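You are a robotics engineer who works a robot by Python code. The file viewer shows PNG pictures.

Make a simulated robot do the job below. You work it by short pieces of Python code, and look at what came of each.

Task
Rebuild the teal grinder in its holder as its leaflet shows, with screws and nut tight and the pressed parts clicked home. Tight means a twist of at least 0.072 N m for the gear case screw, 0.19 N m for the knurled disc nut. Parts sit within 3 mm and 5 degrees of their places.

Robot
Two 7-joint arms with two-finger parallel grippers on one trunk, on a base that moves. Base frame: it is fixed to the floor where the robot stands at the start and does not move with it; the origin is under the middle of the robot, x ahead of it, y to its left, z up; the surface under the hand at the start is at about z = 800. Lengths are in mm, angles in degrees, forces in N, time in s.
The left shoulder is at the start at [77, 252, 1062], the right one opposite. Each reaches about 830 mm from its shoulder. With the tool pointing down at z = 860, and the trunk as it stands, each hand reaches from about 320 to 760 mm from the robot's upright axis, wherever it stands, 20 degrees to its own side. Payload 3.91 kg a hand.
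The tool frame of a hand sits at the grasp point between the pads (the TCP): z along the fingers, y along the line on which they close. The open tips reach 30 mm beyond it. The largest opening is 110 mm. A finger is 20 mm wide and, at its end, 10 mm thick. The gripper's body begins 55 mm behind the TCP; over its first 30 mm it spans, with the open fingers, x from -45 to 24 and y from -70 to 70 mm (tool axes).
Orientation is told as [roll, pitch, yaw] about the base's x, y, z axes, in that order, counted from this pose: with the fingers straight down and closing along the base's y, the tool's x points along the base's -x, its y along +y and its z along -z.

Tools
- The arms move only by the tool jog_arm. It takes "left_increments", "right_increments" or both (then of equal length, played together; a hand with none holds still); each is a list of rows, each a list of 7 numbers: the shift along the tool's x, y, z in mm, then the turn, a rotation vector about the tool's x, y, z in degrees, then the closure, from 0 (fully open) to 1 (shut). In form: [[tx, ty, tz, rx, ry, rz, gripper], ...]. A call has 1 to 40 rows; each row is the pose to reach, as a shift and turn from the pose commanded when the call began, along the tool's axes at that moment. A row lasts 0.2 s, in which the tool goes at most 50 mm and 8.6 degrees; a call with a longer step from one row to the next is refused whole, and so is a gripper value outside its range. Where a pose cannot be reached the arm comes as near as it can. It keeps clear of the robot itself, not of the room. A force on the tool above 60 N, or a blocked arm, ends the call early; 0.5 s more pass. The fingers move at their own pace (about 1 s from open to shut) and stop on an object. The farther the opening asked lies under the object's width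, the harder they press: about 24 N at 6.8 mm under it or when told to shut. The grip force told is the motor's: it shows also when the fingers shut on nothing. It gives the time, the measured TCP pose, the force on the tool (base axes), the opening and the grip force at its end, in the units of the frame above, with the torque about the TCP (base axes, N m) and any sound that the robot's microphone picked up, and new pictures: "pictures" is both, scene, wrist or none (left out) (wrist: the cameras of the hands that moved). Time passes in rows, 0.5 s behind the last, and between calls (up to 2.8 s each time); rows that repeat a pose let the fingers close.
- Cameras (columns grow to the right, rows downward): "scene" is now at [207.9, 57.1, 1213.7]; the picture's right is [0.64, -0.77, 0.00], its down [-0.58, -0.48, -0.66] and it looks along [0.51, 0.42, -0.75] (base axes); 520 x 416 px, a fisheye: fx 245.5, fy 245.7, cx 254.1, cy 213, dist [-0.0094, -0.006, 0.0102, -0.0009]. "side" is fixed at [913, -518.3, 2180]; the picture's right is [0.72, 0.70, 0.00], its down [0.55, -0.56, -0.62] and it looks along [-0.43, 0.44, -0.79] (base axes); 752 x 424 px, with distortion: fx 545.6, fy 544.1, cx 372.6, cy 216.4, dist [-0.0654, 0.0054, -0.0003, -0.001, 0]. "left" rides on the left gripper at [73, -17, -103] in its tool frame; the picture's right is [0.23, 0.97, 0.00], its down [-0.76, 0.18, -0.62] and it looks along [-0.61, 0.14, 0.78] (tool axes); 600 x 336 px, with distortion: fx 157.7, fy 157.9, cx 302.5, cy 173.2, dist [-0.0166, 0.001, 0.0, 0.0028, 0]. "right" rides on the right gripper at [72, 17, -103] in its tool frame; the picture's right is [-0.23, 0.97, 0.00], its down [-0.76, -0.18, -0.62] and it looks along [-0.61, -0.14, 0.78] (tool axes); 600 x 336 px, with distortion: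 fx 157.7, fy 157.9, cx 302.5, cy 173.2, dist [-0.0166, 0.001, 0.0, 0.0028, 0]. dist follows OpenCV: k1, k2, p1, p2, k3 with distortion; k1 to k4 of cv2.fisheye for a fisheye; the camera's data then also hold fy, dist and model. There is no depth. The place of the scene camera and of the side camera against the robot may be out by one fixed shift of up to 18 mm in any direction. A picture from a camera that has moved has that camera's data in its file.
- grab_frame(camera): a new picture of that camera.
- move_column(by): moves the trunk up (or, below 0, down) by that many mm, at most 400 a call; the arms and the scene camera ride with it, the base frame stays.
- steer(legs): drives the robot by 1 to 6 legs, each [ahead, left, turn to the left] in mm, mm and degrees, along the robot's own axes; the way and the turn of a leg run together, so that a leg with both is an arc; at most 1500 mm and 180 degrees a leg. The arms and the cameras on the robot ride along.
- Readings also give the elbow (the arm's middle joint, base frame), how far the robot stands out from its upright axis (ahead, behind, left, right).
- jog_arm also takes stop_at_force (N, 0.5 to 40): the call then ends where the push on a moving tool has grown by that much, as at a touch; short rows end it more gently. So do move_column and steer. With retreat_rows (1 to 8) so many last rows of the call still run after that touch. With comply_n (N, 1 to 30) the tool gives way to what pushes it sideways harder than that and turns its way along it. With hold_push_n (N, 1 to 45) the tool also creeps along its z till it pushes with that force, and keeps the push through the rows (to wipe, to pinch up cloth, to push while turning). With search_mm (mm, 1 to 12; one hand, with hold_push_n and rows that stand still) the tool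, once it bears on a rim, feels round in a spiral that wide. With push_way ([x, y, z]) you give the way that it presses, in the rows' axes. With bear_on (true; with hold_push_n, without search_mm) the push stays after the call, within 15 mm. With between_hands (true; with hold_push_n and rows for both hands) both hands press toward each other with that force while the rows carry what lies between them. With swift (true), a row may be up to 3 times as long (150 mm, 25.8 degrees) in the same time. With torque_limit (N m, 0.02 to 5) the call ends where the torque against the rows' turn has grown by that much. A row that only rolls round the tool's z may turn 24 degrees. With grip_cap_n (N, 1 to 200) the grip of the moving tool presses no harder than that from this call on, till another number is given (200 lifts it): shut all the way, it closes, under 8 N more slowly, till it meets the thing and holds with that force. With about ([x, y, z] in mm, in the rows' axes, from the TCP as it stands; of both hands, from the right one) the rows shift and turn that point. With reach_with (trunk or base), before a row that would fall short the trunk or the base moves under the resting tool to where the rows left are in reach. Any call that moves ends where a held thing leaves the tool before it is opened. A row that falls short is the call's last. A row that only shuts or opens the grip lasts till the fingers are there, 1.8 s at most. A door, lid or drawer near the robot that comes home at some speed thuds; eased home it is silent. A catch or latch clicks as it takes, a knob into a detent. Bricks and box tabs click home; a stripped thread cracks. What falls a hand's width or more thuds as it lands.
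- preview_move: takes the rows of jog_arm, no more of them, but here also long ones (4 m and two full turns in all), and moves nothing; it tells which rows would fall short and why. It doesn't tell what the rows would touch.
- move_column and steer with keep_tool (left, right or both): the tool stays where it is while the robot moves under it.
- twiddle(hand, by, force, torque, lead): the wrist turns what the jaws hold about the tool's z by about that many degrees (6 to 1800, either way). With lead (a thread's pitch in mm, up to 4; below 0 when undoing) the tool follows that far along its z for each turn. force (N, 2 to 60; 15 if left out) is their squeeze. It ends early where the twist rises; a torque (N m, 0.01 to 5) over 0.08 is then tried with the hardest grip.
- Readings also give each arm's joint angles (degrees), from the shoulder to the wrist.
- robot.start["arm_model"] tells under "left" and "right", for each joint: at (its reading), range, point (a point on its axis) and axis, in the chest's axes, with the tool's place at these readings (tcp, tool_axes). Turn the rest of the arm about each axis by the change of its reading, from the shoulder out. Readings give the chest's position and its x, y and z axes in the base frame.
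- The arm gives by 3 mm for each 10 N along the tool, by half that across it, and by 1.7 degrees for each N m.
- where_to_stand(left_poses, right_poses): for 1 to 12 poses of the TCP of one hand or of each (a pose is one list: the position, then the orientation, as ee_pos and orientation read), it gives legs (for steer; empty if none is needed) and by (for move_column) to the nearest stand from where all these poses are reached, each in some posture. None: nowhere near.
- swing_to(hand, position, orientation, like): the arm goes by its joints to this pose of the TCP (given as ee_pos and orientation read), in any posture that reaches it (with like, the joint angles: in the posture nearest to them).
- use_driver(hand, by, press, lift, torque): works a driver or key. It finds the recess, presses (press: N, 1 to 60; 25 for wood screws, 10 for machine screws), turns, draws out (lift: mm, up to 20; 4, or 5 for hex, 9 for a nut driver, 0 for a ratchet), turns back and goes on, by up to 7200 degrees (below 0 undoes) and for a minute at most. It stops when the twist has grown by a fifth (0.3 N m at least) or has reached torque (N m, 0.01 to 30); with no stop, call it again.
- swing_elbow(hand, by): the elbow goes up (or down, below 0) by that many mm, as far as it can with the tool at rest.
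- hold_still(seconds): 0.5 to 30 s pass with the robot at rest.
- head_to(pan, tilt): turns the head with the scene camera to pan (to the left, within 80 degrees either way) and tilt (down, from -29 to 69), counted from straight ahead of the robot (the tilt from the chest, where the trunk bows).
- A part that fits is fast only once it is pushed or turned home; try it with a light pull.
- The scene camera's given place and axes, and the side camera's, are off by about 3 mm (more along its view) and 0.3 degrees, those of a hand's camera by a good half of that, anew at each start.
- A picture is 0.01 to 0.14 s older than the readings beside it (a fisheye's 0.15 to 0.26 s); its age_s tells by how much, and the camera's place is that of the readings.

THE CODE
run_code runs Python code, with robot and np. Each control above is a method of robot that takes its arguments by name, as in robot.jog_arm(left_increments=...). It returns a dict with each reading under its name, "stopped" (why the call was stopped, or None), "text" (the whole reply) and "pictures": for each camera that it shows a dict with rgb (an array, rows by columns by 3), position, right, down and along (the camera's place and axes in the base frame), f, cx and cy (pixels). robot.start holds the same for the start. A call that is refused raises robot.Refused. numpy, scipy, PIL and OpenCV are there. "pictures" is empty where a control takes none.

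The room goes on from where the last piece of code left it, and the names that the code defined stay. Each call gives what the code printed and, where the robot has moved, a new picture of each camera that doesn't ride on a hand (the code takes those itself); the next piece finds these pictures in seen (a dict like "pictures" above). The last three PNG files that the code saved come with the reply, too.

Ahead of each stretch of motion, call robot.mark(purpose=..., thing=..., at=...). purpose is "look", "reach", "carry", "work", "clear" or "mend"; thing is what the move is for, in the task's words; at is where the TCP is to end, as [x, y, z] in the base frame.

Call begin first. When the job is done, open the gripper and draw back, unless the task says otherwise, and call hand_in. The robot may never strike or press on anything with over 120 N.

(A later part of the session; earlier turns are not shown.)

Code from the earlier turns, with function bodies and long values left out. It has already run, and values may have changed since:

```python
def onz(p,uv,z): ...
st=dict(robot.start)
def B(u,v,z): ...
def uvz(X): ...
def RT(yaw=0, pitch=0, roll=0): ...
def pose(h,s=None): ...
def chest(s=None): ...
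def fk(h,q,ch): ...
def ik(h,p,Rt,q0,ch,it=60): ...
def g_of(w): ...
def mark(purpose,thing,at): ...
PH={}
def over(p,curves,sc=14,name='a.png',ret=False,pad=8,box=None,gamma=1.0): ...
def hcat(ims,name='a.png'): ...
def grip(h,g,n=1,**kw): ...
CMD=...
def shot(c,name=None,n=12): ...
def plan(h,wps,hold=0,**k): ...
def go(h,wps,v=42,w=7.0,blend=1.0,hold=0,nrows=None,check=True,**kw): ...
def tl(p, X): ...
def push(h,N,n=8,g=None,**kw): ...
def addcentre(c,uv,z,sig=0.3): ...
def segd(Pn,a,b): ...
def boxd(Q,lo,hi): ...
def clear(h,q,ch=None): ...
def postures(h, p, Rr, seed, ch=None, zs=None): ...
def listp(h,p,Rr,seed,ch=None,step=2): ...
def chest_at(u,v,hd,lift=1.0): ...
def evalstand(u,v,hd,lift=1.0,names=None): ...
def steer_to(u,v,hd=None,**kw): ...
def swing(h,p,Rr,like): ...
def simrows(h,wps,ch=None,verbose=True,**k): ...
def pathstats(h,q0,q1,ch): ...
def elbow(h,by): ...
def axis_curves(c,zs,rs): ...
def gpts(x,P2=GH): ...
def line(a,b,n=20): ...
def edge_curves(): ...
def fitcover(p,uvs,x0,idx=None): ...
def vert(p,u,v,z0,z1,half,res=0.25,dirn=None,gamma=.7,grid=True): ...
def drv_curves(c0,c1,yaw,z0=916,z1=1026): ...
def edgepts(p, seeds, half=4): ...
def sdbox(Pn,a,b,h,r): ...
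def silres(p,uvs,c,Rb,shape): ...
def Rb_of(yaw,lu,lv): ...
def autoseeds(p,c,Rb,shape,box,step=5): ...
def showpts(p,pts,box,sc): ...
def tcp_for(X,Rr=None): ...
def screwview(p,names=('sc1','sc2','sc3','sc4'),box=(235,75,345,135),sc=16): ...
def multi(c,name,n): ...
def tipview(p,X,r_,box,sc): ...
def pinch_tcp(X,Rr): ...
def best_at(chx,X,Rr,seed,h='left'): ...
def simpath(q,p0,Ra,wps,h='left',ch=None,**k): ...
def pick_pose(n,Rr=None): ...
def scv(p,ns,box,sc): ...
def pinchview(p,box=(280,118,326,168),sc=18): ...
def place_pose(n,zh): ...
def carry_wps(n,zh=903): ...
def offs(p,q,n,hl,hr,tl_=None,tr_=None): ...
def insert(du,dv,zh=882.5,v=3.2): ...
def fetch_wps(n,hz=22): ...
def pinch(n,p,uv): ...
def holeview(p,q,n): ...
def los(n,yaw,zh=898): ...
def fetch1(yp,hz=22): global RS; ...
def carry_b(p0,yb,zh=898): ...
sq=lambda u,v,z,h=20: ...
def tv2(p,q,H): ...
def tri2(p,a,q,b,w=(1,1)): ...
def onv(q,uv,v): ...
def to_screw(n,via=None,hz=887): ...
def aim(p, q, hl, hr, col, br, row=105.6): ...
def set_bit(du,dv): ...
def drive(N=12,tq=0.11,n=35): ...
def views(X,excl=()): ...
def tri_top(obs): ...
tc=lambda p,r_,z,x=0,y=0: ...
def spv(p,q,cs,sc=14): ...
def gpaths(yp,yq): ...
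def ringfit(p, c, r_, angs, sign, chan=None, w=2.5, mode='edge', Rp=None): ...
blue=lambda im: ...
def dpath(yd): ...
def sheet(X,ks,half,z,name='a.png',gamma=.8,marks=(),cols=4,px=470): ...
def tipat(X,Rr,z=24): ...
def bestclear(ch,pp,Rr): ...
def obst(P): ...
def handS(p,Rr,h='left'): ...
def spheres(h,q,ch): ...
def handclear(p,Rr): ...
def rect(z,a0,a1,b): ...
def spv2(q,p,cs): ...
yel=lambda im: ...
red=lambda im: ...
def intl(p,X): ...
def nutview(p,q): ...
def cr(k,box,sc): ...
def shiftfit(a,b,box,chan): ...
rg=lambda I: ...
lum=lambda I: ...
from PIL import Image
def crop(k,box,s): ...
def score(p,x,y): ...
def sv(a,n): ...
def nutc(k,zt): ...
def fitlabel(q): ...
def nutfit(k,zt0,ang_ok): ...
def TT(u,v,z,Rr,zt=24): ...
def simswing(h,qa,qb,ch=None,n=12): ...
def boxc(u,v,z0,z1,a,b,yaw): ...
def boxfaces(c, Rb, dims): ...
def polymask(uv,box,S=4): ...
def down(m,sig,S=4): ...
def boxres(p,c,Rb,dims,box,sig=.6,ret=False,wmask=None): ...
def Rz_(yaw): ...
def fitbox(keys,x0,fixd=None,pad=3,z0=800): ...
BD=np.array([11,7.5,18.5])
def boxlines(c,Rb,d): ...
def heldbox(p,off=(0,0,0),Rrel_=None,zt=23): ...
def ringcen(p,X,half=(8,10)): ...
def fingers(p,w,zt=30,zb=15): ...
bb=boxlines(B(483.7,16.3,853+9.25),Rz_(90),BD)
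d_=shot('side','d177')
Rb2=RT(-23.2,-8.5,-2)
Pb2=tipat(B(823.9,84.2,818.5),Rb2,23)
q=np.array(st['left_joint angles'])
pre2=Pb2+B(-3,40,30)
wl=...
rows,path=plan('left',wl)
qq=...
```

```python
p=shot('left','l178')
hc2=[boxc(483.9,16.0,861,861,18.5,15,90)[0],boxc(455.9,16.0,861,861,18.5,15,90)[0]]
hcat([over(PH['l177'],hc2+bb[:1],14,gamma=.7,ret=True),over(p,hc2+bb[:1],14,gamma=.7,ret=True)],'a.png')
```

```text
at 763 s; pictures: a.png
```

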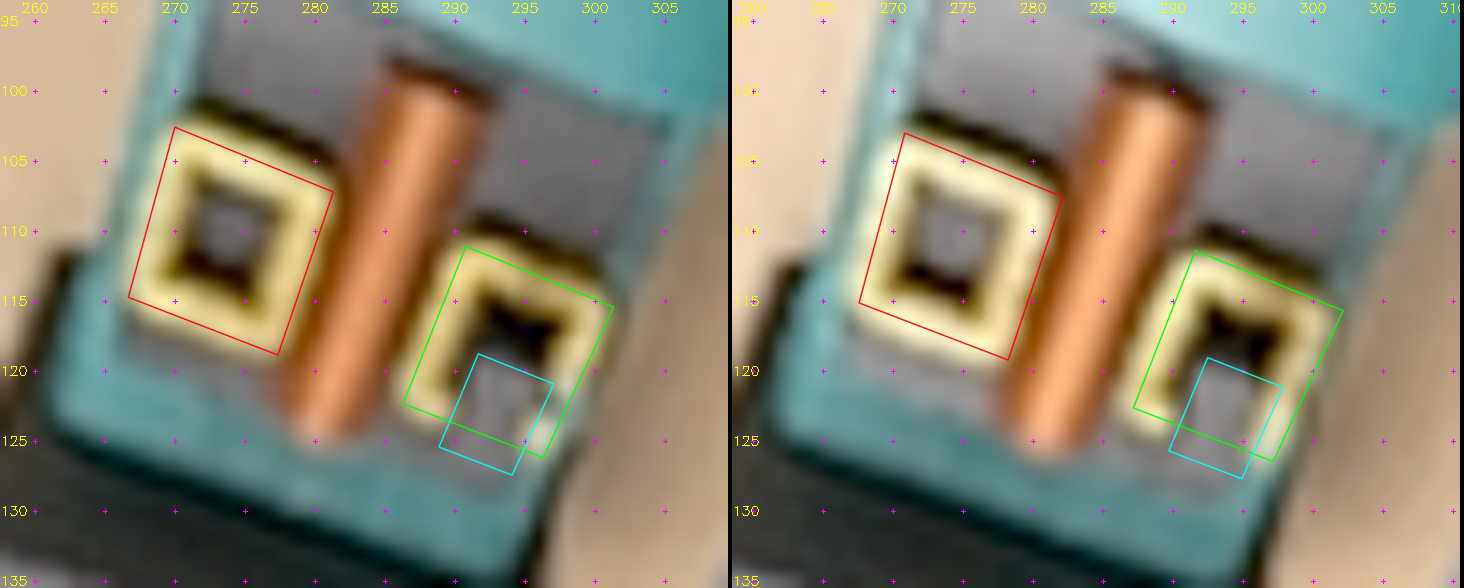

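```python
mark('reach','brush',Pb2)
go('left',wl,v=36)
print(clear('left',st['left_joint angles']))
p=shot('left','l179'); Image.fromarray(p['rgb']).resize((1500,840),Image.LANCZOS).save('a.png')
x2b,i2=fitbox(['l179','l166','l165'],[823.9,84.2,66.8,11,7.5,18.5],fixd=BD); hcat(i2+[over(p,boxlines(B(x2b[0],x2b[1],809.25),Rz_(x2b[2]),BD),20,gamma=.6,ret=True)],'b.png')
```

```text
t=766.5 stopped=None left: uvz=[818.7 125.5 872.5] rpy(bench)=[ -1.8  -8.6 -23.4] F=[-0.  -0.1  0.7] T=[0.0, 0.03, -0.01] w=22.4 gf=0.1 q=[106.6, 67.1, -123.9, 90.9, 82.7, -52.2, 61.1] elbow=[ 720.1  396.4 1219.7]
   | left joints allow a turn about the tool's z of: [230.0, -110.0]
    err [ 0.6 -0.8  1.3] [ 0.19 -0.11 -0.17] 16 rows
[(20, 'wall', 'lug'), (21, 'leaflet', 'wrist')]
['l179', 'l166', 'l165'] [ 8.2444e+02  8.3170e+01  6.9070e+01  1.1000e+01  7.5000e+00  1.8500e+01
 -5.2000e-01  9.0000e-01 -2.2000e-01  2.4700e+00] rms 4.56
at 766 s; pictures: scene, side, a.png, b.png
```

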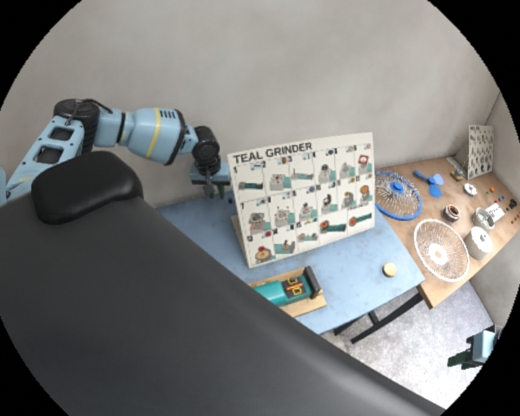

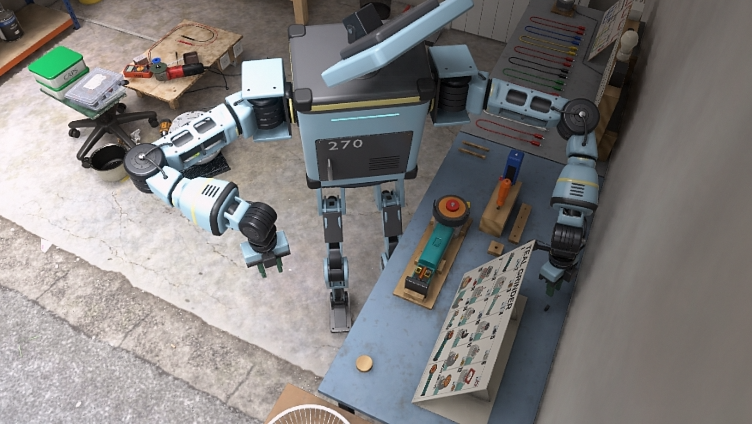

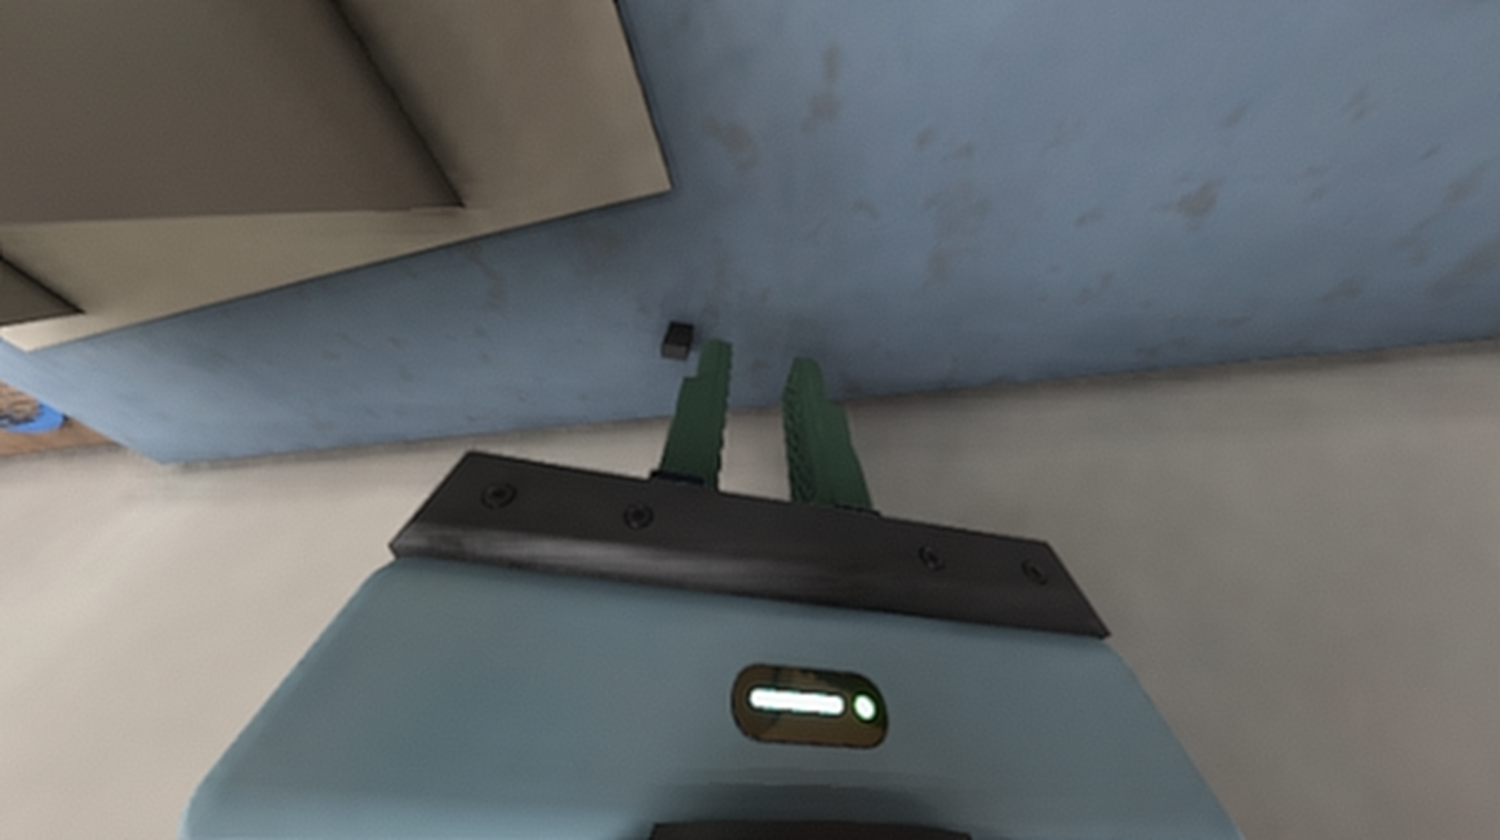

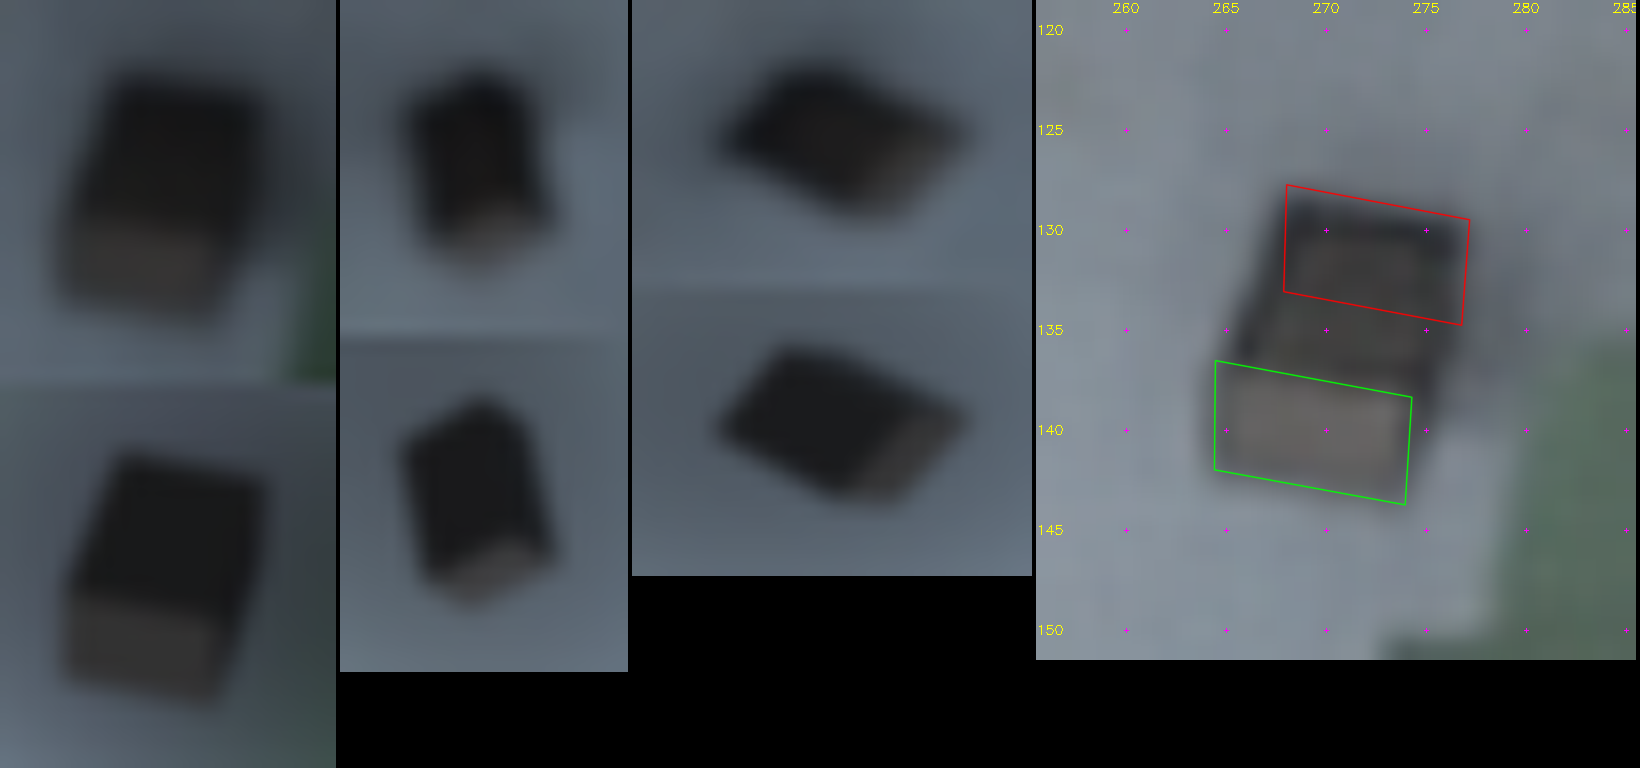

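```python
Rb2=RT(-20.5,-8.5,-2); Pb2=tipat(B(824.4,83.2,818.5),Rb2,23); print(uvz(Pb2))
wl=[(Pb2+B(0,10,16),Rb2,g_of(22)),(Pb2+[0,0,13],Rb2,g_of(22)),(Pb2,Rb2,g_of(20))]
print(simpath(np.array(st['left_joint angles']),*CMD['left'],wl))
mark('reach','brush',Pb2)
go('left',wl,v=5,blend=.7,stop_at_force=3)
print(clear('left',st['left_joint angles']))
p=shot('left','l180')
over(p,boxlines(B(824.4,83.2,809.25),Rz_(69.5),BD)+[tl(p,[[0,0,15],[0,0,45]]),tl(p,[[-10,0,30],[10,0,30]])],16,box=(280,122,326,170),gamma=.6)
```

```text
[821.5  85.1 841.2]
(array([ 101.39162869,   57.89325788, -122.94228461,   81.11689422,
         86.16744251,  -48.93567443,   63.62332199]), (14, 'leaflet', 'fore', (np.float64(822.0), np.float64(85.0), np.float64(841.0))), np.float64(0.3), 1204)
t=769.8 stopped=None left: uvz=[821.2  85.7 840. ] rpy(bench)=[ -2.3  -8.3 -20.5] F=[-0.7  0.   0.3] T=[-0.04, 0.0, 0.0] w=20.4 gf=0.1 q=[100.4, 58.4, -121.5, 81.1, 85.9, -49.2, 63.2] elbow=[ 722.5  346.5 1203.9]
   | left joints allow a turn about the tool's z of: [230.0, -110.0]
    err [-0.3  0.6 -1.2] [-0.29  0.21 -0.04] 14 rows
[(15, 'wall', 'lug'), (16, 'leaflet', 'fore')]
at 770 s; pictures: scene, side, a.png
```

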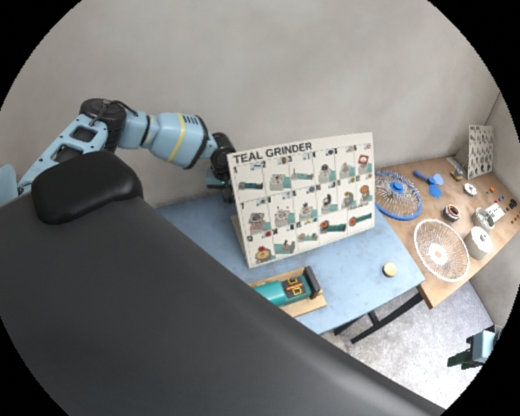

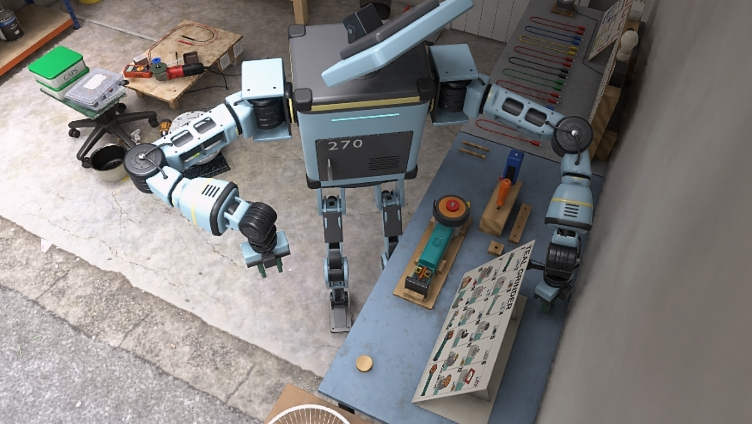

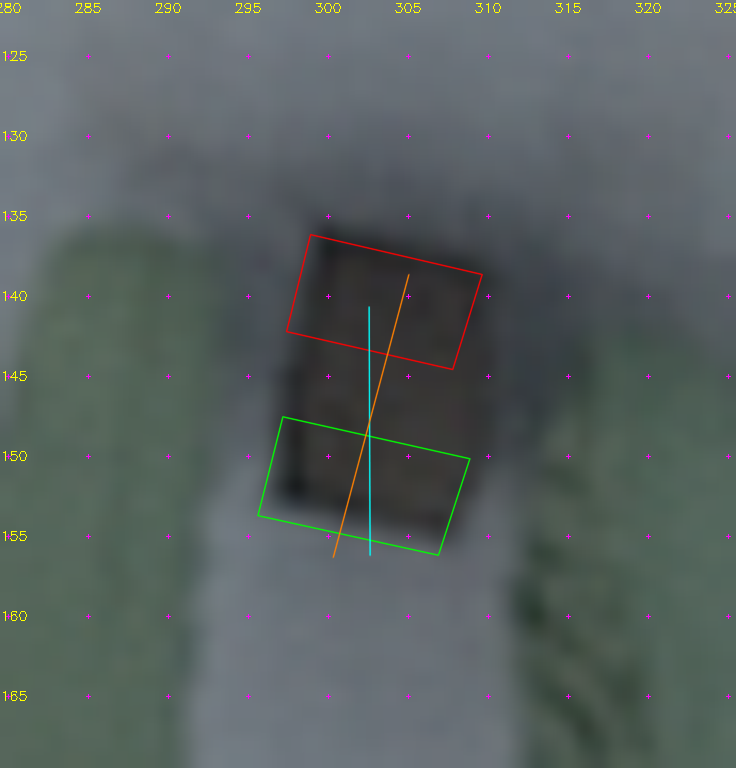

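```python
grip('left',g_of(14.5))
grip('left',1.0)
p=shot('left','l181')
mark('carry','brush',B(456,16,905))
go('left',[(Pb2+B(0,1,12),Rb2,1.0),(Pb2+B(-4,42,30),Rb2,1.0),(B(808,175,900),Rb2,1.0)],v=22)
p2=shot('left','l182')
Rrel=Rb2.T@Rz_(69.5)
hcat([over(k,heldbox(k),16,box=(280,122,326,170),gamma=.6,ret=True) for k in(p,p2)],'a.png')
```

```text
t=770.4 stopped=None left: uvz=[821.3  85.7 840. ] rpy(bench)=[ -2.3  -8.3 -20.5] F=[ 0.6  0.5 -0.8] T=[-0.02, 0.02, -0.01] w=15.4 gf=0.0 q=[100.4, 58.4, -121.5, 81.1, 85.9, -49.2, 63.2] elbow=[ 722.5  346.5 1203.9]
   | left joints allow a turn about the tool's z of: [230.0, -110.0]
t=771.3 stopped=None left: uvz=[821.2  85.7 840. ] rpy(bench)=[ -2.3  -8.3 -20.5] F=[-0.1  0.6  1.1] T=[0.0, 0.02, 0.0] w=11.5 gf=11.1 q=[100.4, 58.4, -121.5, 81.1, 85.9, -49.2, 63.2] elbow=[ 722.5  346.5 1203.9]
   | left joints allow a turn about the tool's z of: [230.0, -110.0]
t=773.3 stopped=None left: uvz=[809.5 175.5 899.2] rpy(bench)=[ -1.9  -8.6 -20.5] F=[0.7 0.6 0.1] T=[-0.03, 0.01, -0.03] w=11.4 gf=11.0 q=[110.4, 77.8, -122.9, 100.8, 78.4, -57.8, 63.6] elbow=[ 709.9  456.8 1226.2]
   | left joints allow a turn about the tool's z of: [230.0, -110.0]
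    err [ 1.5  0.5 -0.8] [ 0.1  -0.1   0.01] 8 rows
at 773 s; pictures: scene, side, a.png
```

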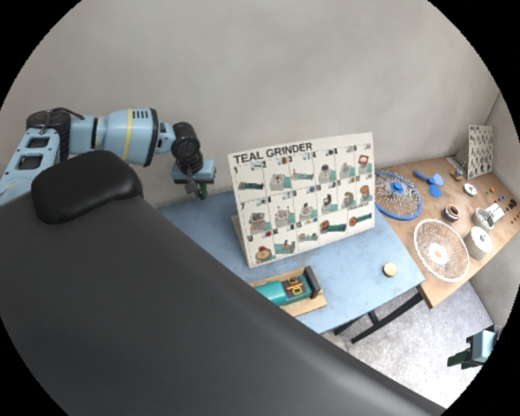

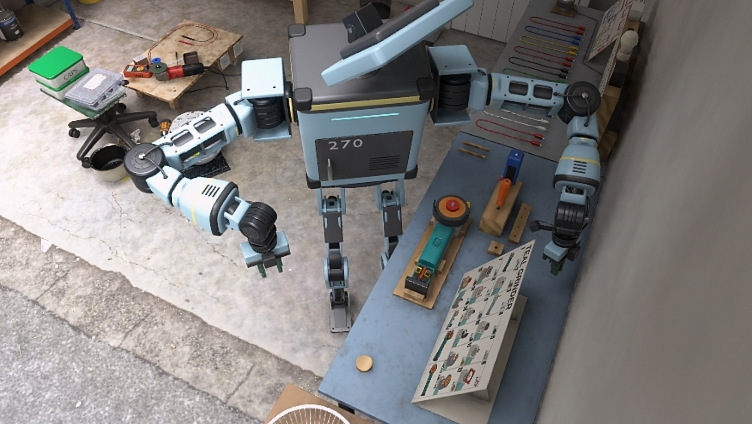

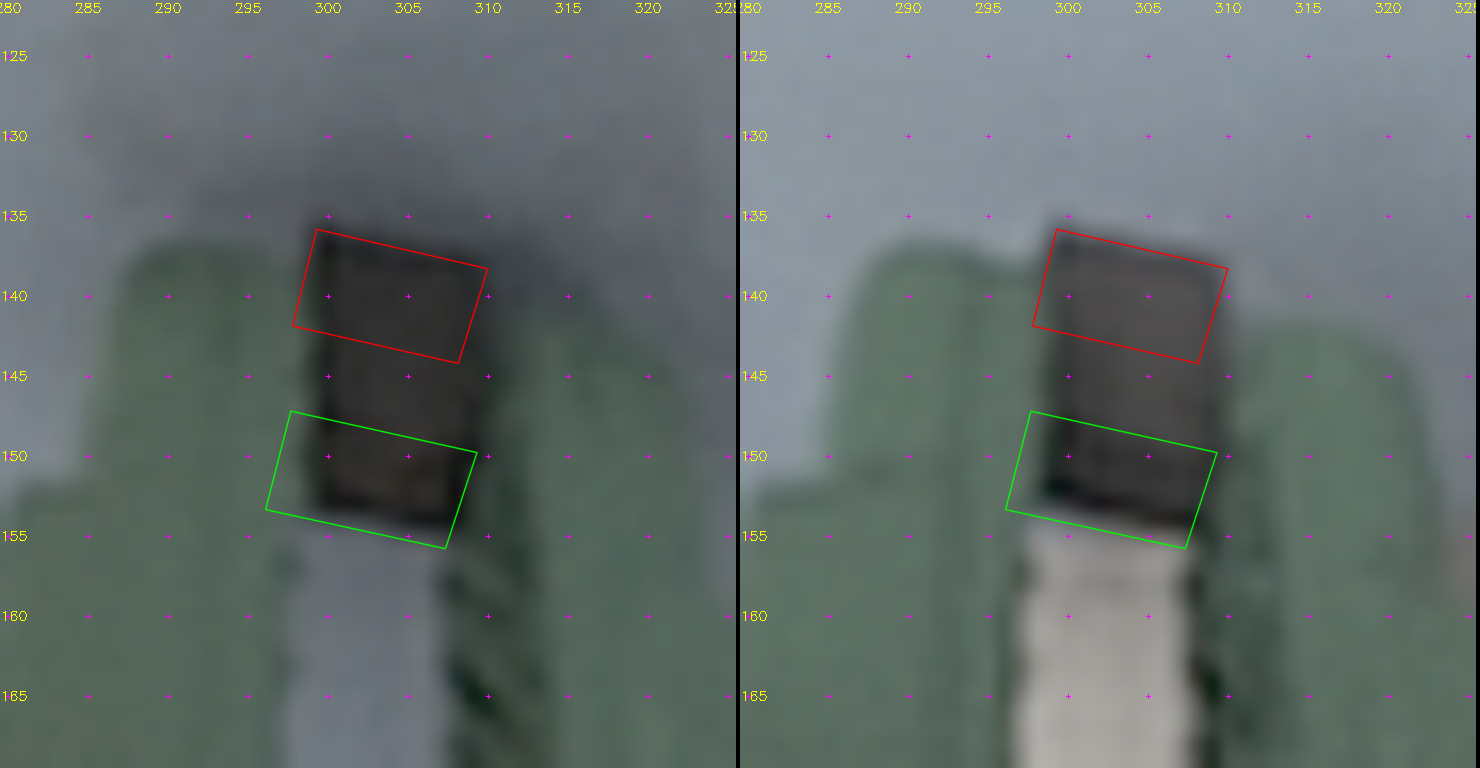

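```python
Rp2=RT(0,-8.5,-1); Pp2=tipat(B(455.7,16.2,861+16+18.5),Rp2,23); print(uvz(Pp2))
wl=[(B(765,215,960),RT(-20,-7,-1),1.0),(B(650,180,1005),RT(-15,-5,-1),1.0),(B(555,80,985),RT(-7,-7,-1),1.0),(Pp2+B(12,6,28),Rp2,1.0),(Pp2,Rp2,1.0)]
res_=simpath(np.array(st['left_joint angles']),*CMD['left'],wl); print(res_)
assert res_[1][0]>20 and res_[2]<1
mark('carry','brush',Pp2)
go('left',wl,v=40)
p=shot('left','l183'); Image.fromarray(p['rgb']).resize((1500,840),Image.LANCZOS).save('a.png')
hc=[boxc(455.7,16.2,861,861,18.5,15,90)[0],boxc(455.7,16.2,861,861,12.5,8.5,90)[0]]
hb=heldbox(p); print(uvz(hb[1][:4].mean(0)))
over(p,hc+hb,20,box=(270,105,335,160),gamma=.8,name='b.png')
```

```text
[452.3  16.6 918.2]
(array([ 104.26266692,   27.60094412, -114.00133208,  121.33683248,
         72.22647335,  -76.81748954,  154.2536755 ]), (31, 'wall', 'lug', (np.float64(806.0), np.float64(178.0), np.float64(903.0))), np.float64(0.2), 1219)
t=776.6 stopped=None left: uvz=[452.4  15.2 918.2] rpy(bench)=[-1.1 -8.7  0. ] F=[-0.1 -0.3  0.5] T=[-0.01, 0.01, -0.01] w=11.4 gf=11.1 q=[104.0, 27.6, -114.0, 121.3, 71.9, -76.9, 154.4] elbow=[ 666.7  174.3 1220.1]
   | left joints allow a turn about the tool's z of: [330.0, -20.0]
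    err [ 0.1 -1.4 -0. ] [-0.03 -0.22 -0.01] 15 rows
[455.9  15.8 876.8]
at 777 s; pictures: scene, side, a.png, b.png
```

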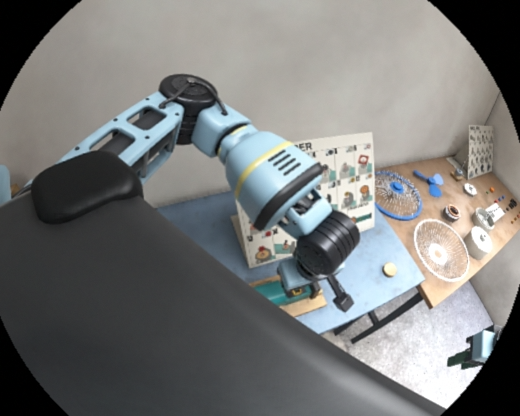

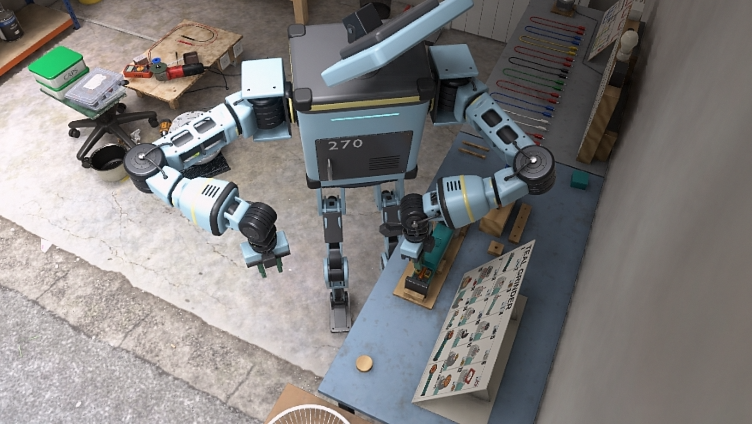

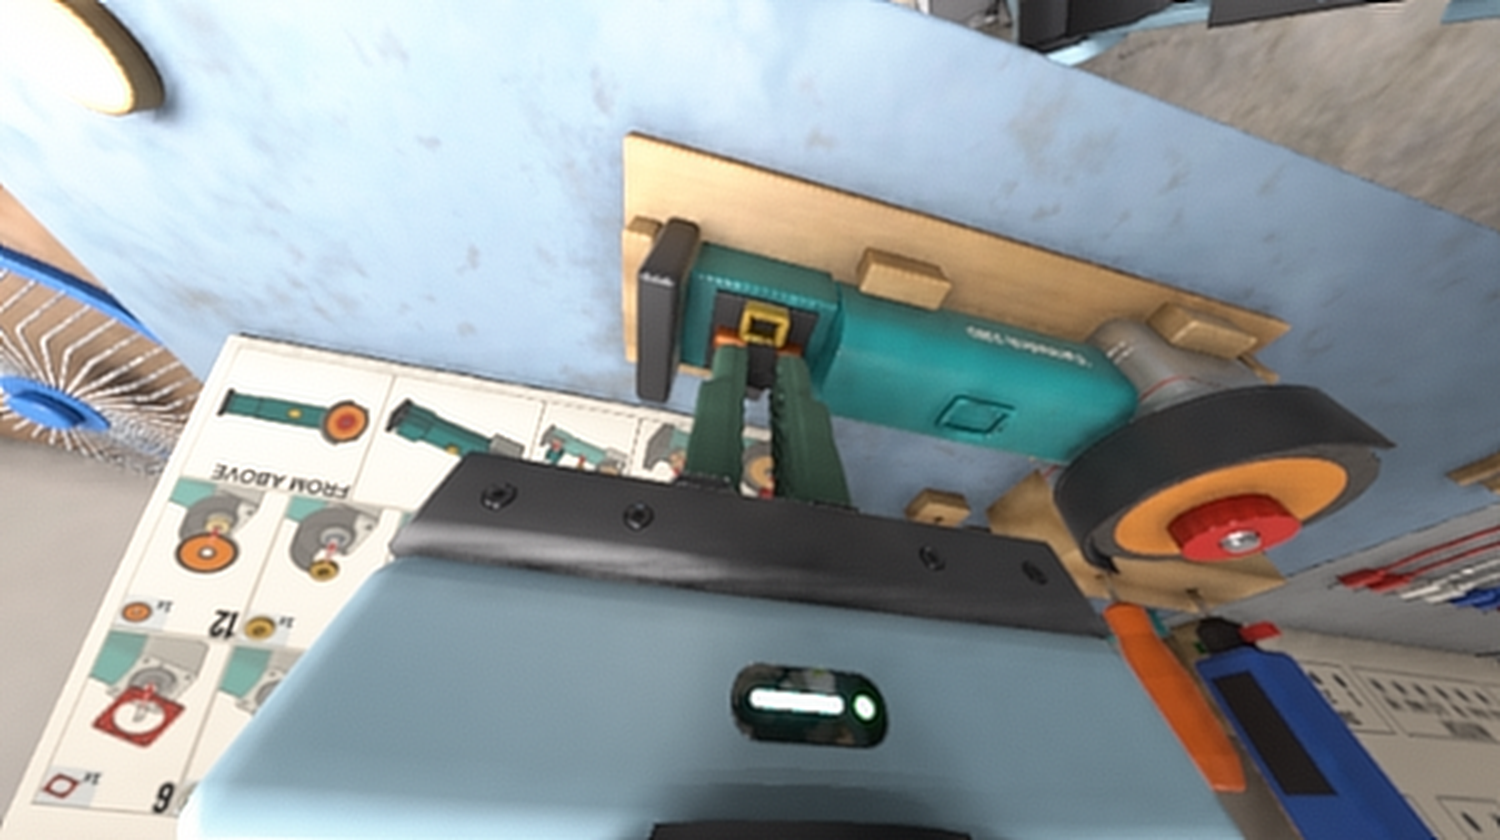

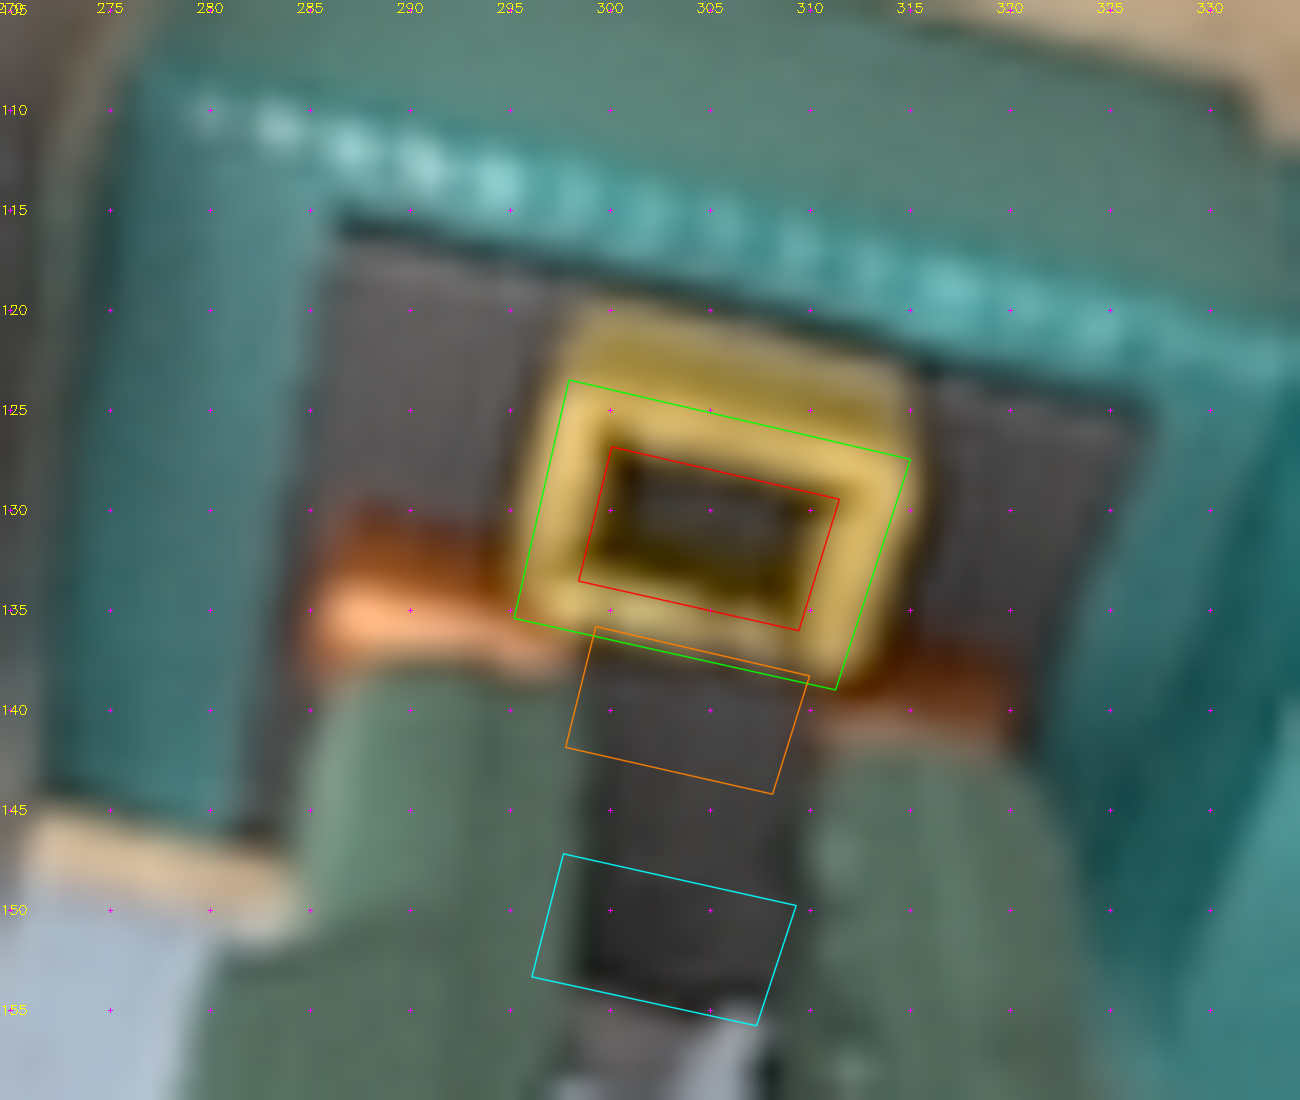

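```python
d=B(-0.2,0.3,-13)
mark('carry','brush',CMD['left'][0]+d-[0,0,11])
go('left',[(CMD['left'][0]+d,Rp2,1.0)],v=10)
p=shot('left','l184'); hb=heldbox(p); print(uvz(hb[1][:4].mean(0)))
hcat([over(p,hc+hb,22,gamma=.7,box=(286,120,326,160),ret=True),crop(p,286,120,326,160,22,gamma=.6,ret=True)],'a.png')
```

```text
t=777.5 stopped=None left: uvz=[451.3  17.1 904.3] rpy(bench)=[-0.9 -8.5  0. ] F=[-0.1  0.3 -0.2] T=[0.0, -0.01, 0.0] w=11.4 gf=11.4 q=[102.4, 27.2, -114.7, 120.5, 70.1, -76.2, 154.6] elbow=[ 665.   176.7 1210.7]
   | left joints allow a turn about the tool's z of: [330.0, -20.0]
    err [-0.9  0.6 -0.9] [0.09 0.03 0.01] 3 rows
[455.   17.1 863.3]
at 778 s; pictures: scene, side, a.png
```

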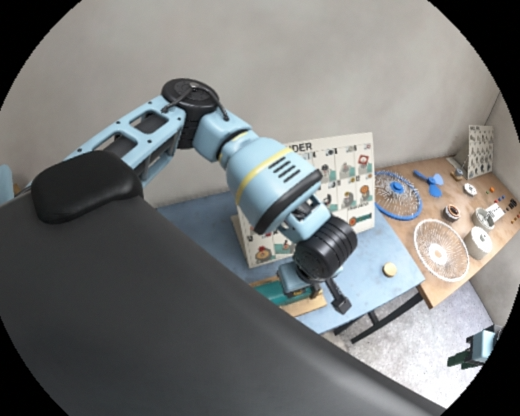

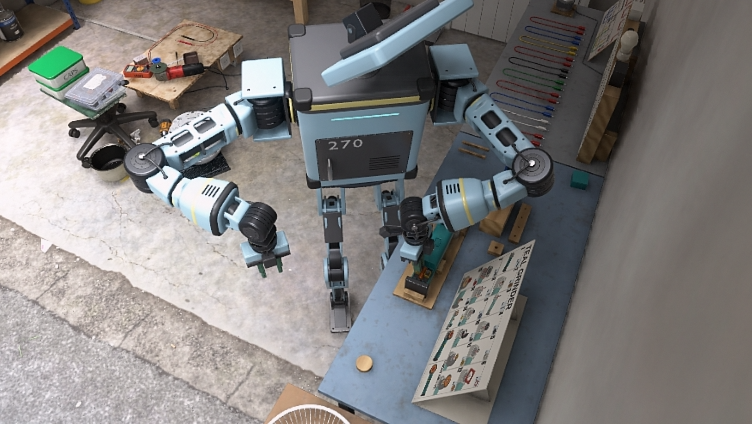

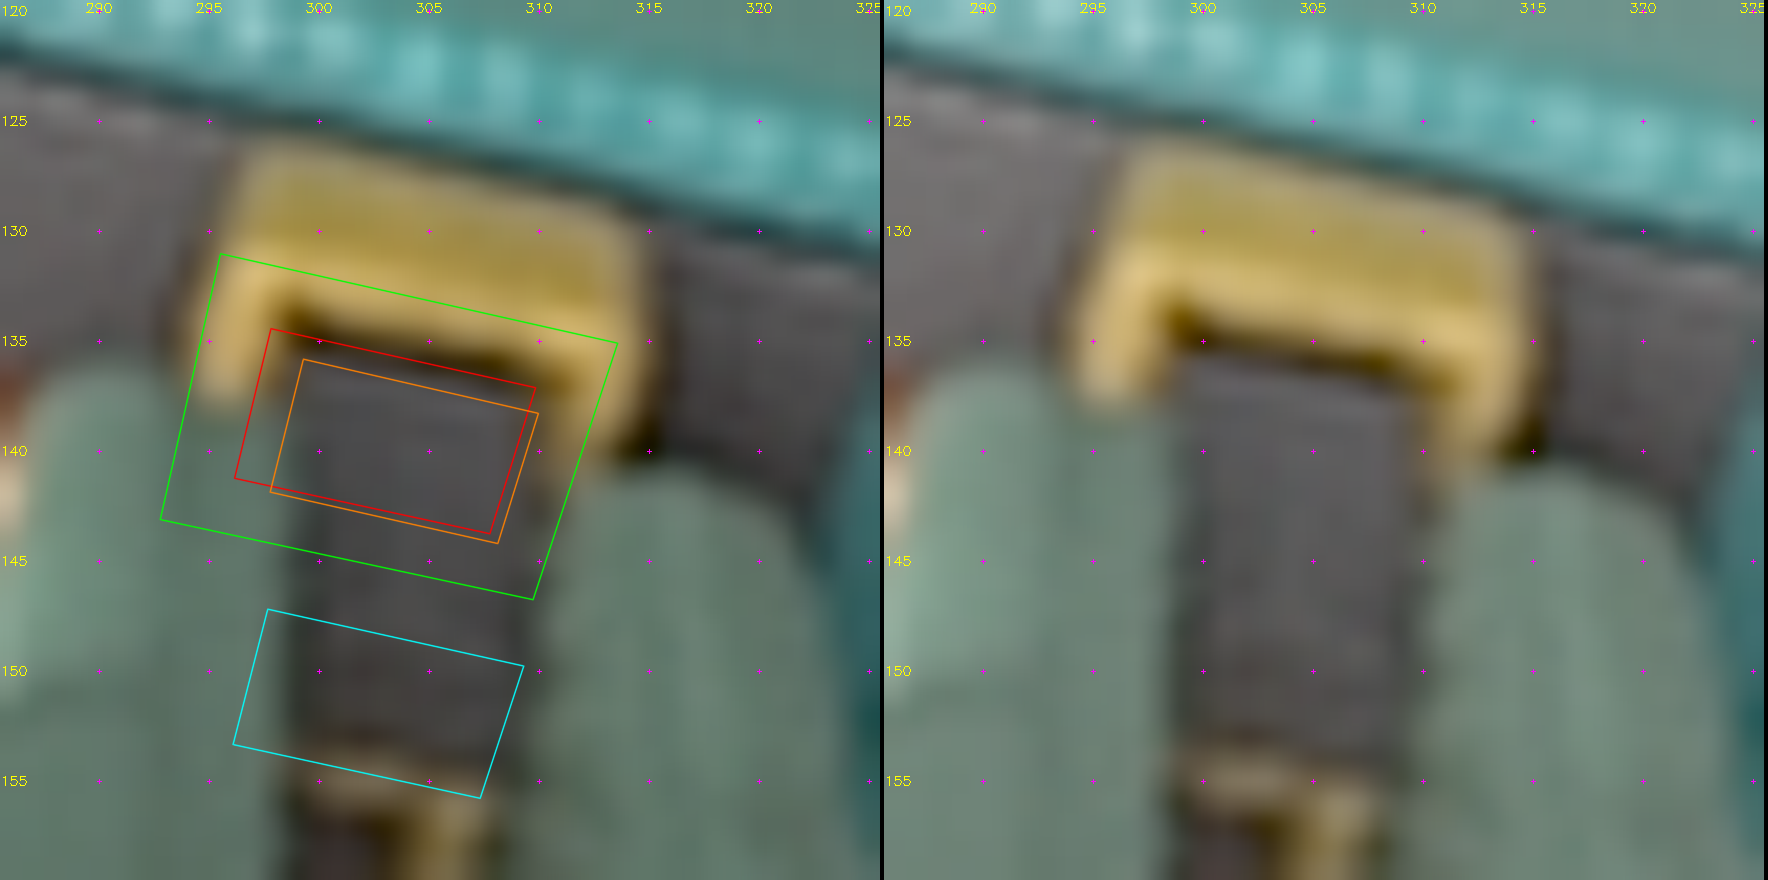

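```python
P0=CMD['left'][0]+B(0.5,0,0)
go('left',[(P0-[0,0,1],Rp2,1.0),(P0-[0,0,16],Rp2,1.0)],v=2.0,blend=0,stop_at_force=2.2)
p=shot('left','l185'); hb=heldbox(p); print(uvz(hb[1][:4].mean(0)))
hcat([over(p,hc+hb,22,gamma=.7,box=(286,120,326,160),ret=True),crop(p,286,120,326,160,22,gamma=.6,ret=True)],'a.png')
```

```text
t=779.1 stopped=stopped in row 6 (left hand): the force on the tool changed by as much as was asked; the commanded pose now lies on the row's line, as far along as the tool got left: uvz=[452.7  17.8 899.4] rpy(bench)=[-1.2 -8.6  0. ] F=[ 0.2  0.8 -0.9] T=[0.01, -0.08, -0.01] w=11.4 gf=10.9 q=[101.9, 27.4, -115.0, 120.2, 69.4, -76.0, 154.5] elbow=[ 660.6  175.1 1208.5]
   | left joints allow a turn about the tool's z of: [330.0, -20.0]
   | stopped in row 6 (left hand): the force on the tool changed by as much as was asked; the commanded pose now lies on the row's line, as far along as the tool got
    err [ 0.3  1.1 10.4] [-0.15 -0.16 -0.03] 11 rows
[456.3  17.8 858.4]
at 779 s; pictures: scene, side, a.png
```

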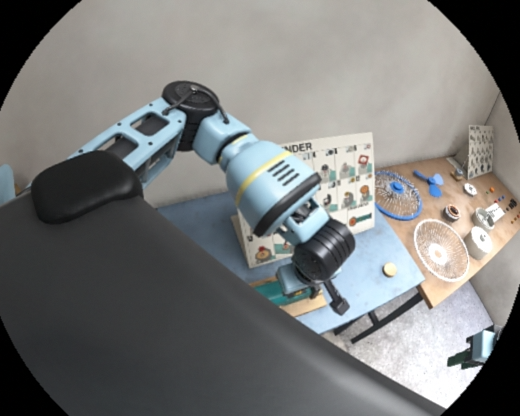

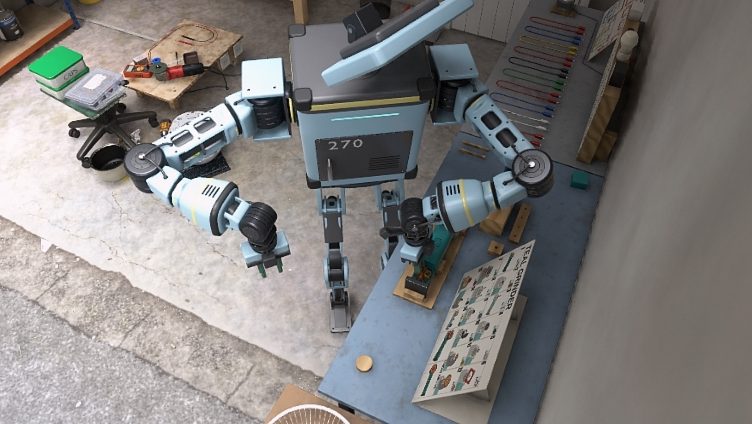

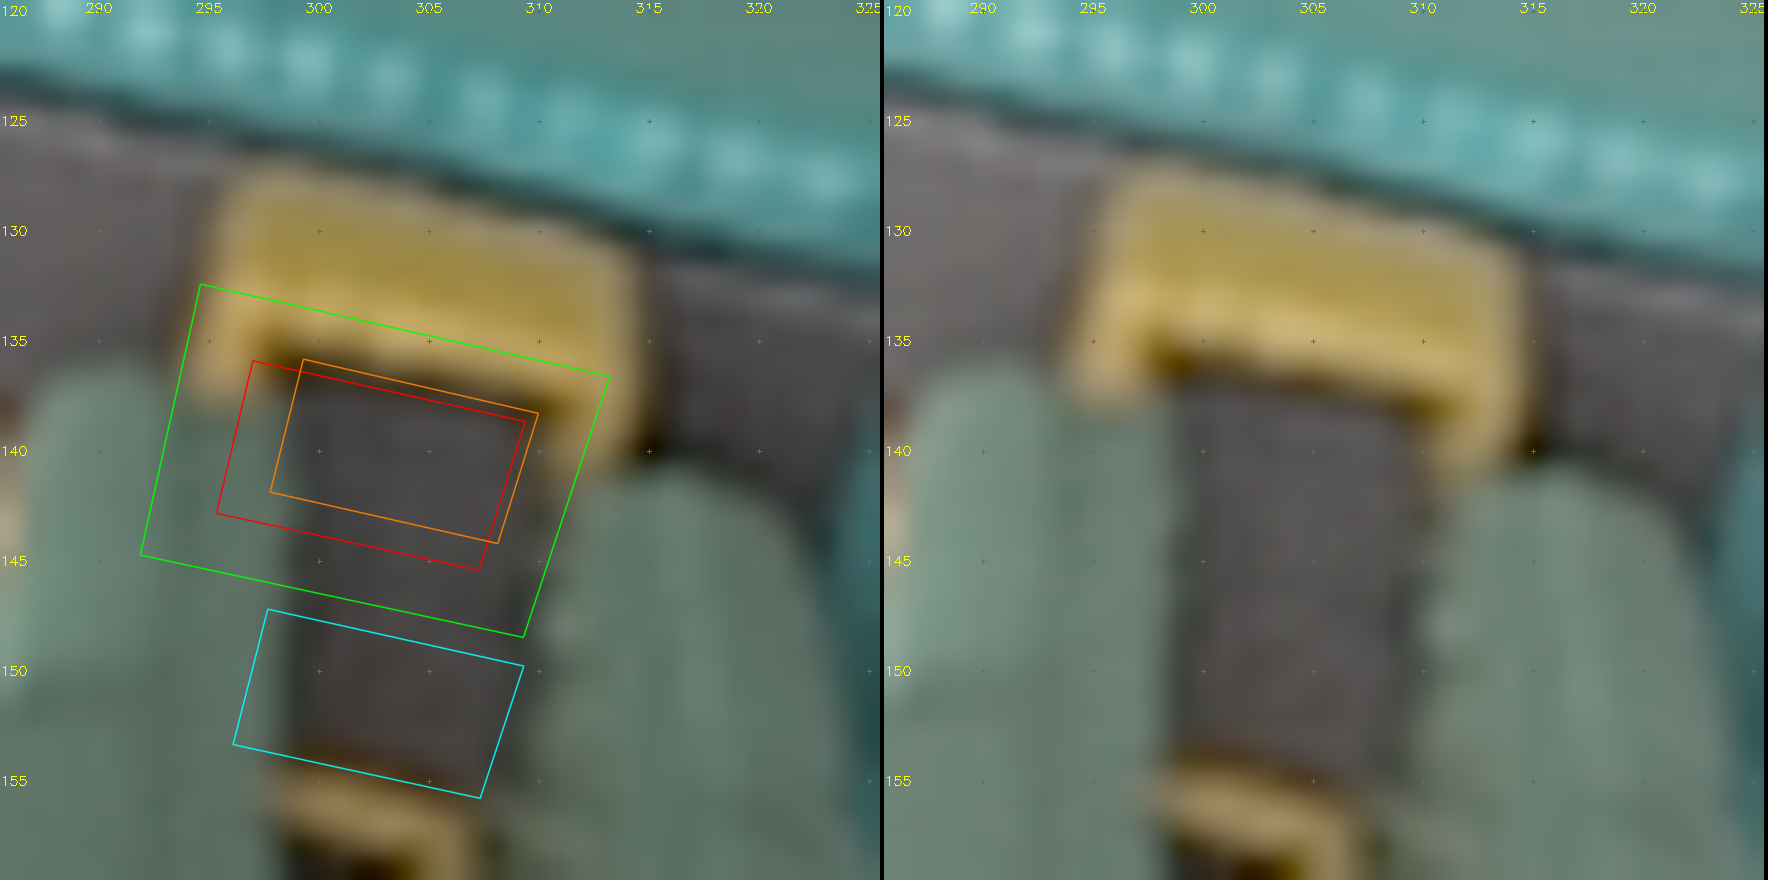

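```python
dn=[float(x) for x in pose('left')[1].T@np.array([0,0,-1.])]
r=push('left',3.5,n=6,push_way=dn); print('mean',uvz(st['left_mean force']))
p=shot('left','l186'); hb=heldbox(p); print(uvz(hb[1][:4].mean(0)))
hcat([over(p,hc+hb,22,gamma=.7,box=(286,120,326,160),ret=True),crop(p,286,120,326,160,22,gamma=.6,ret=True)],'a.png')
```

```text
t=780.8 stopped=None left: uvz=[453.   16.4 898.2] rpy(bench)=[-1.  -8.6 -0.1] F=[ 0.7  0.6 -0.2] T=[0.04, -0.02, 0.04] w=11.4 gf=11.3 q=[101.5, 27.3, -115.1, 120.0, 68.9, -75.9, 154.6] elbow=[ 664.2  174.1 1205. ]
   | left joints allow a turn about the tool's z of: [330.0, -20.0]
mean [1.9 0.  1.2]
[456.6  16.5 856.9]
at 781 s; pictures: scene, side, a.png
```

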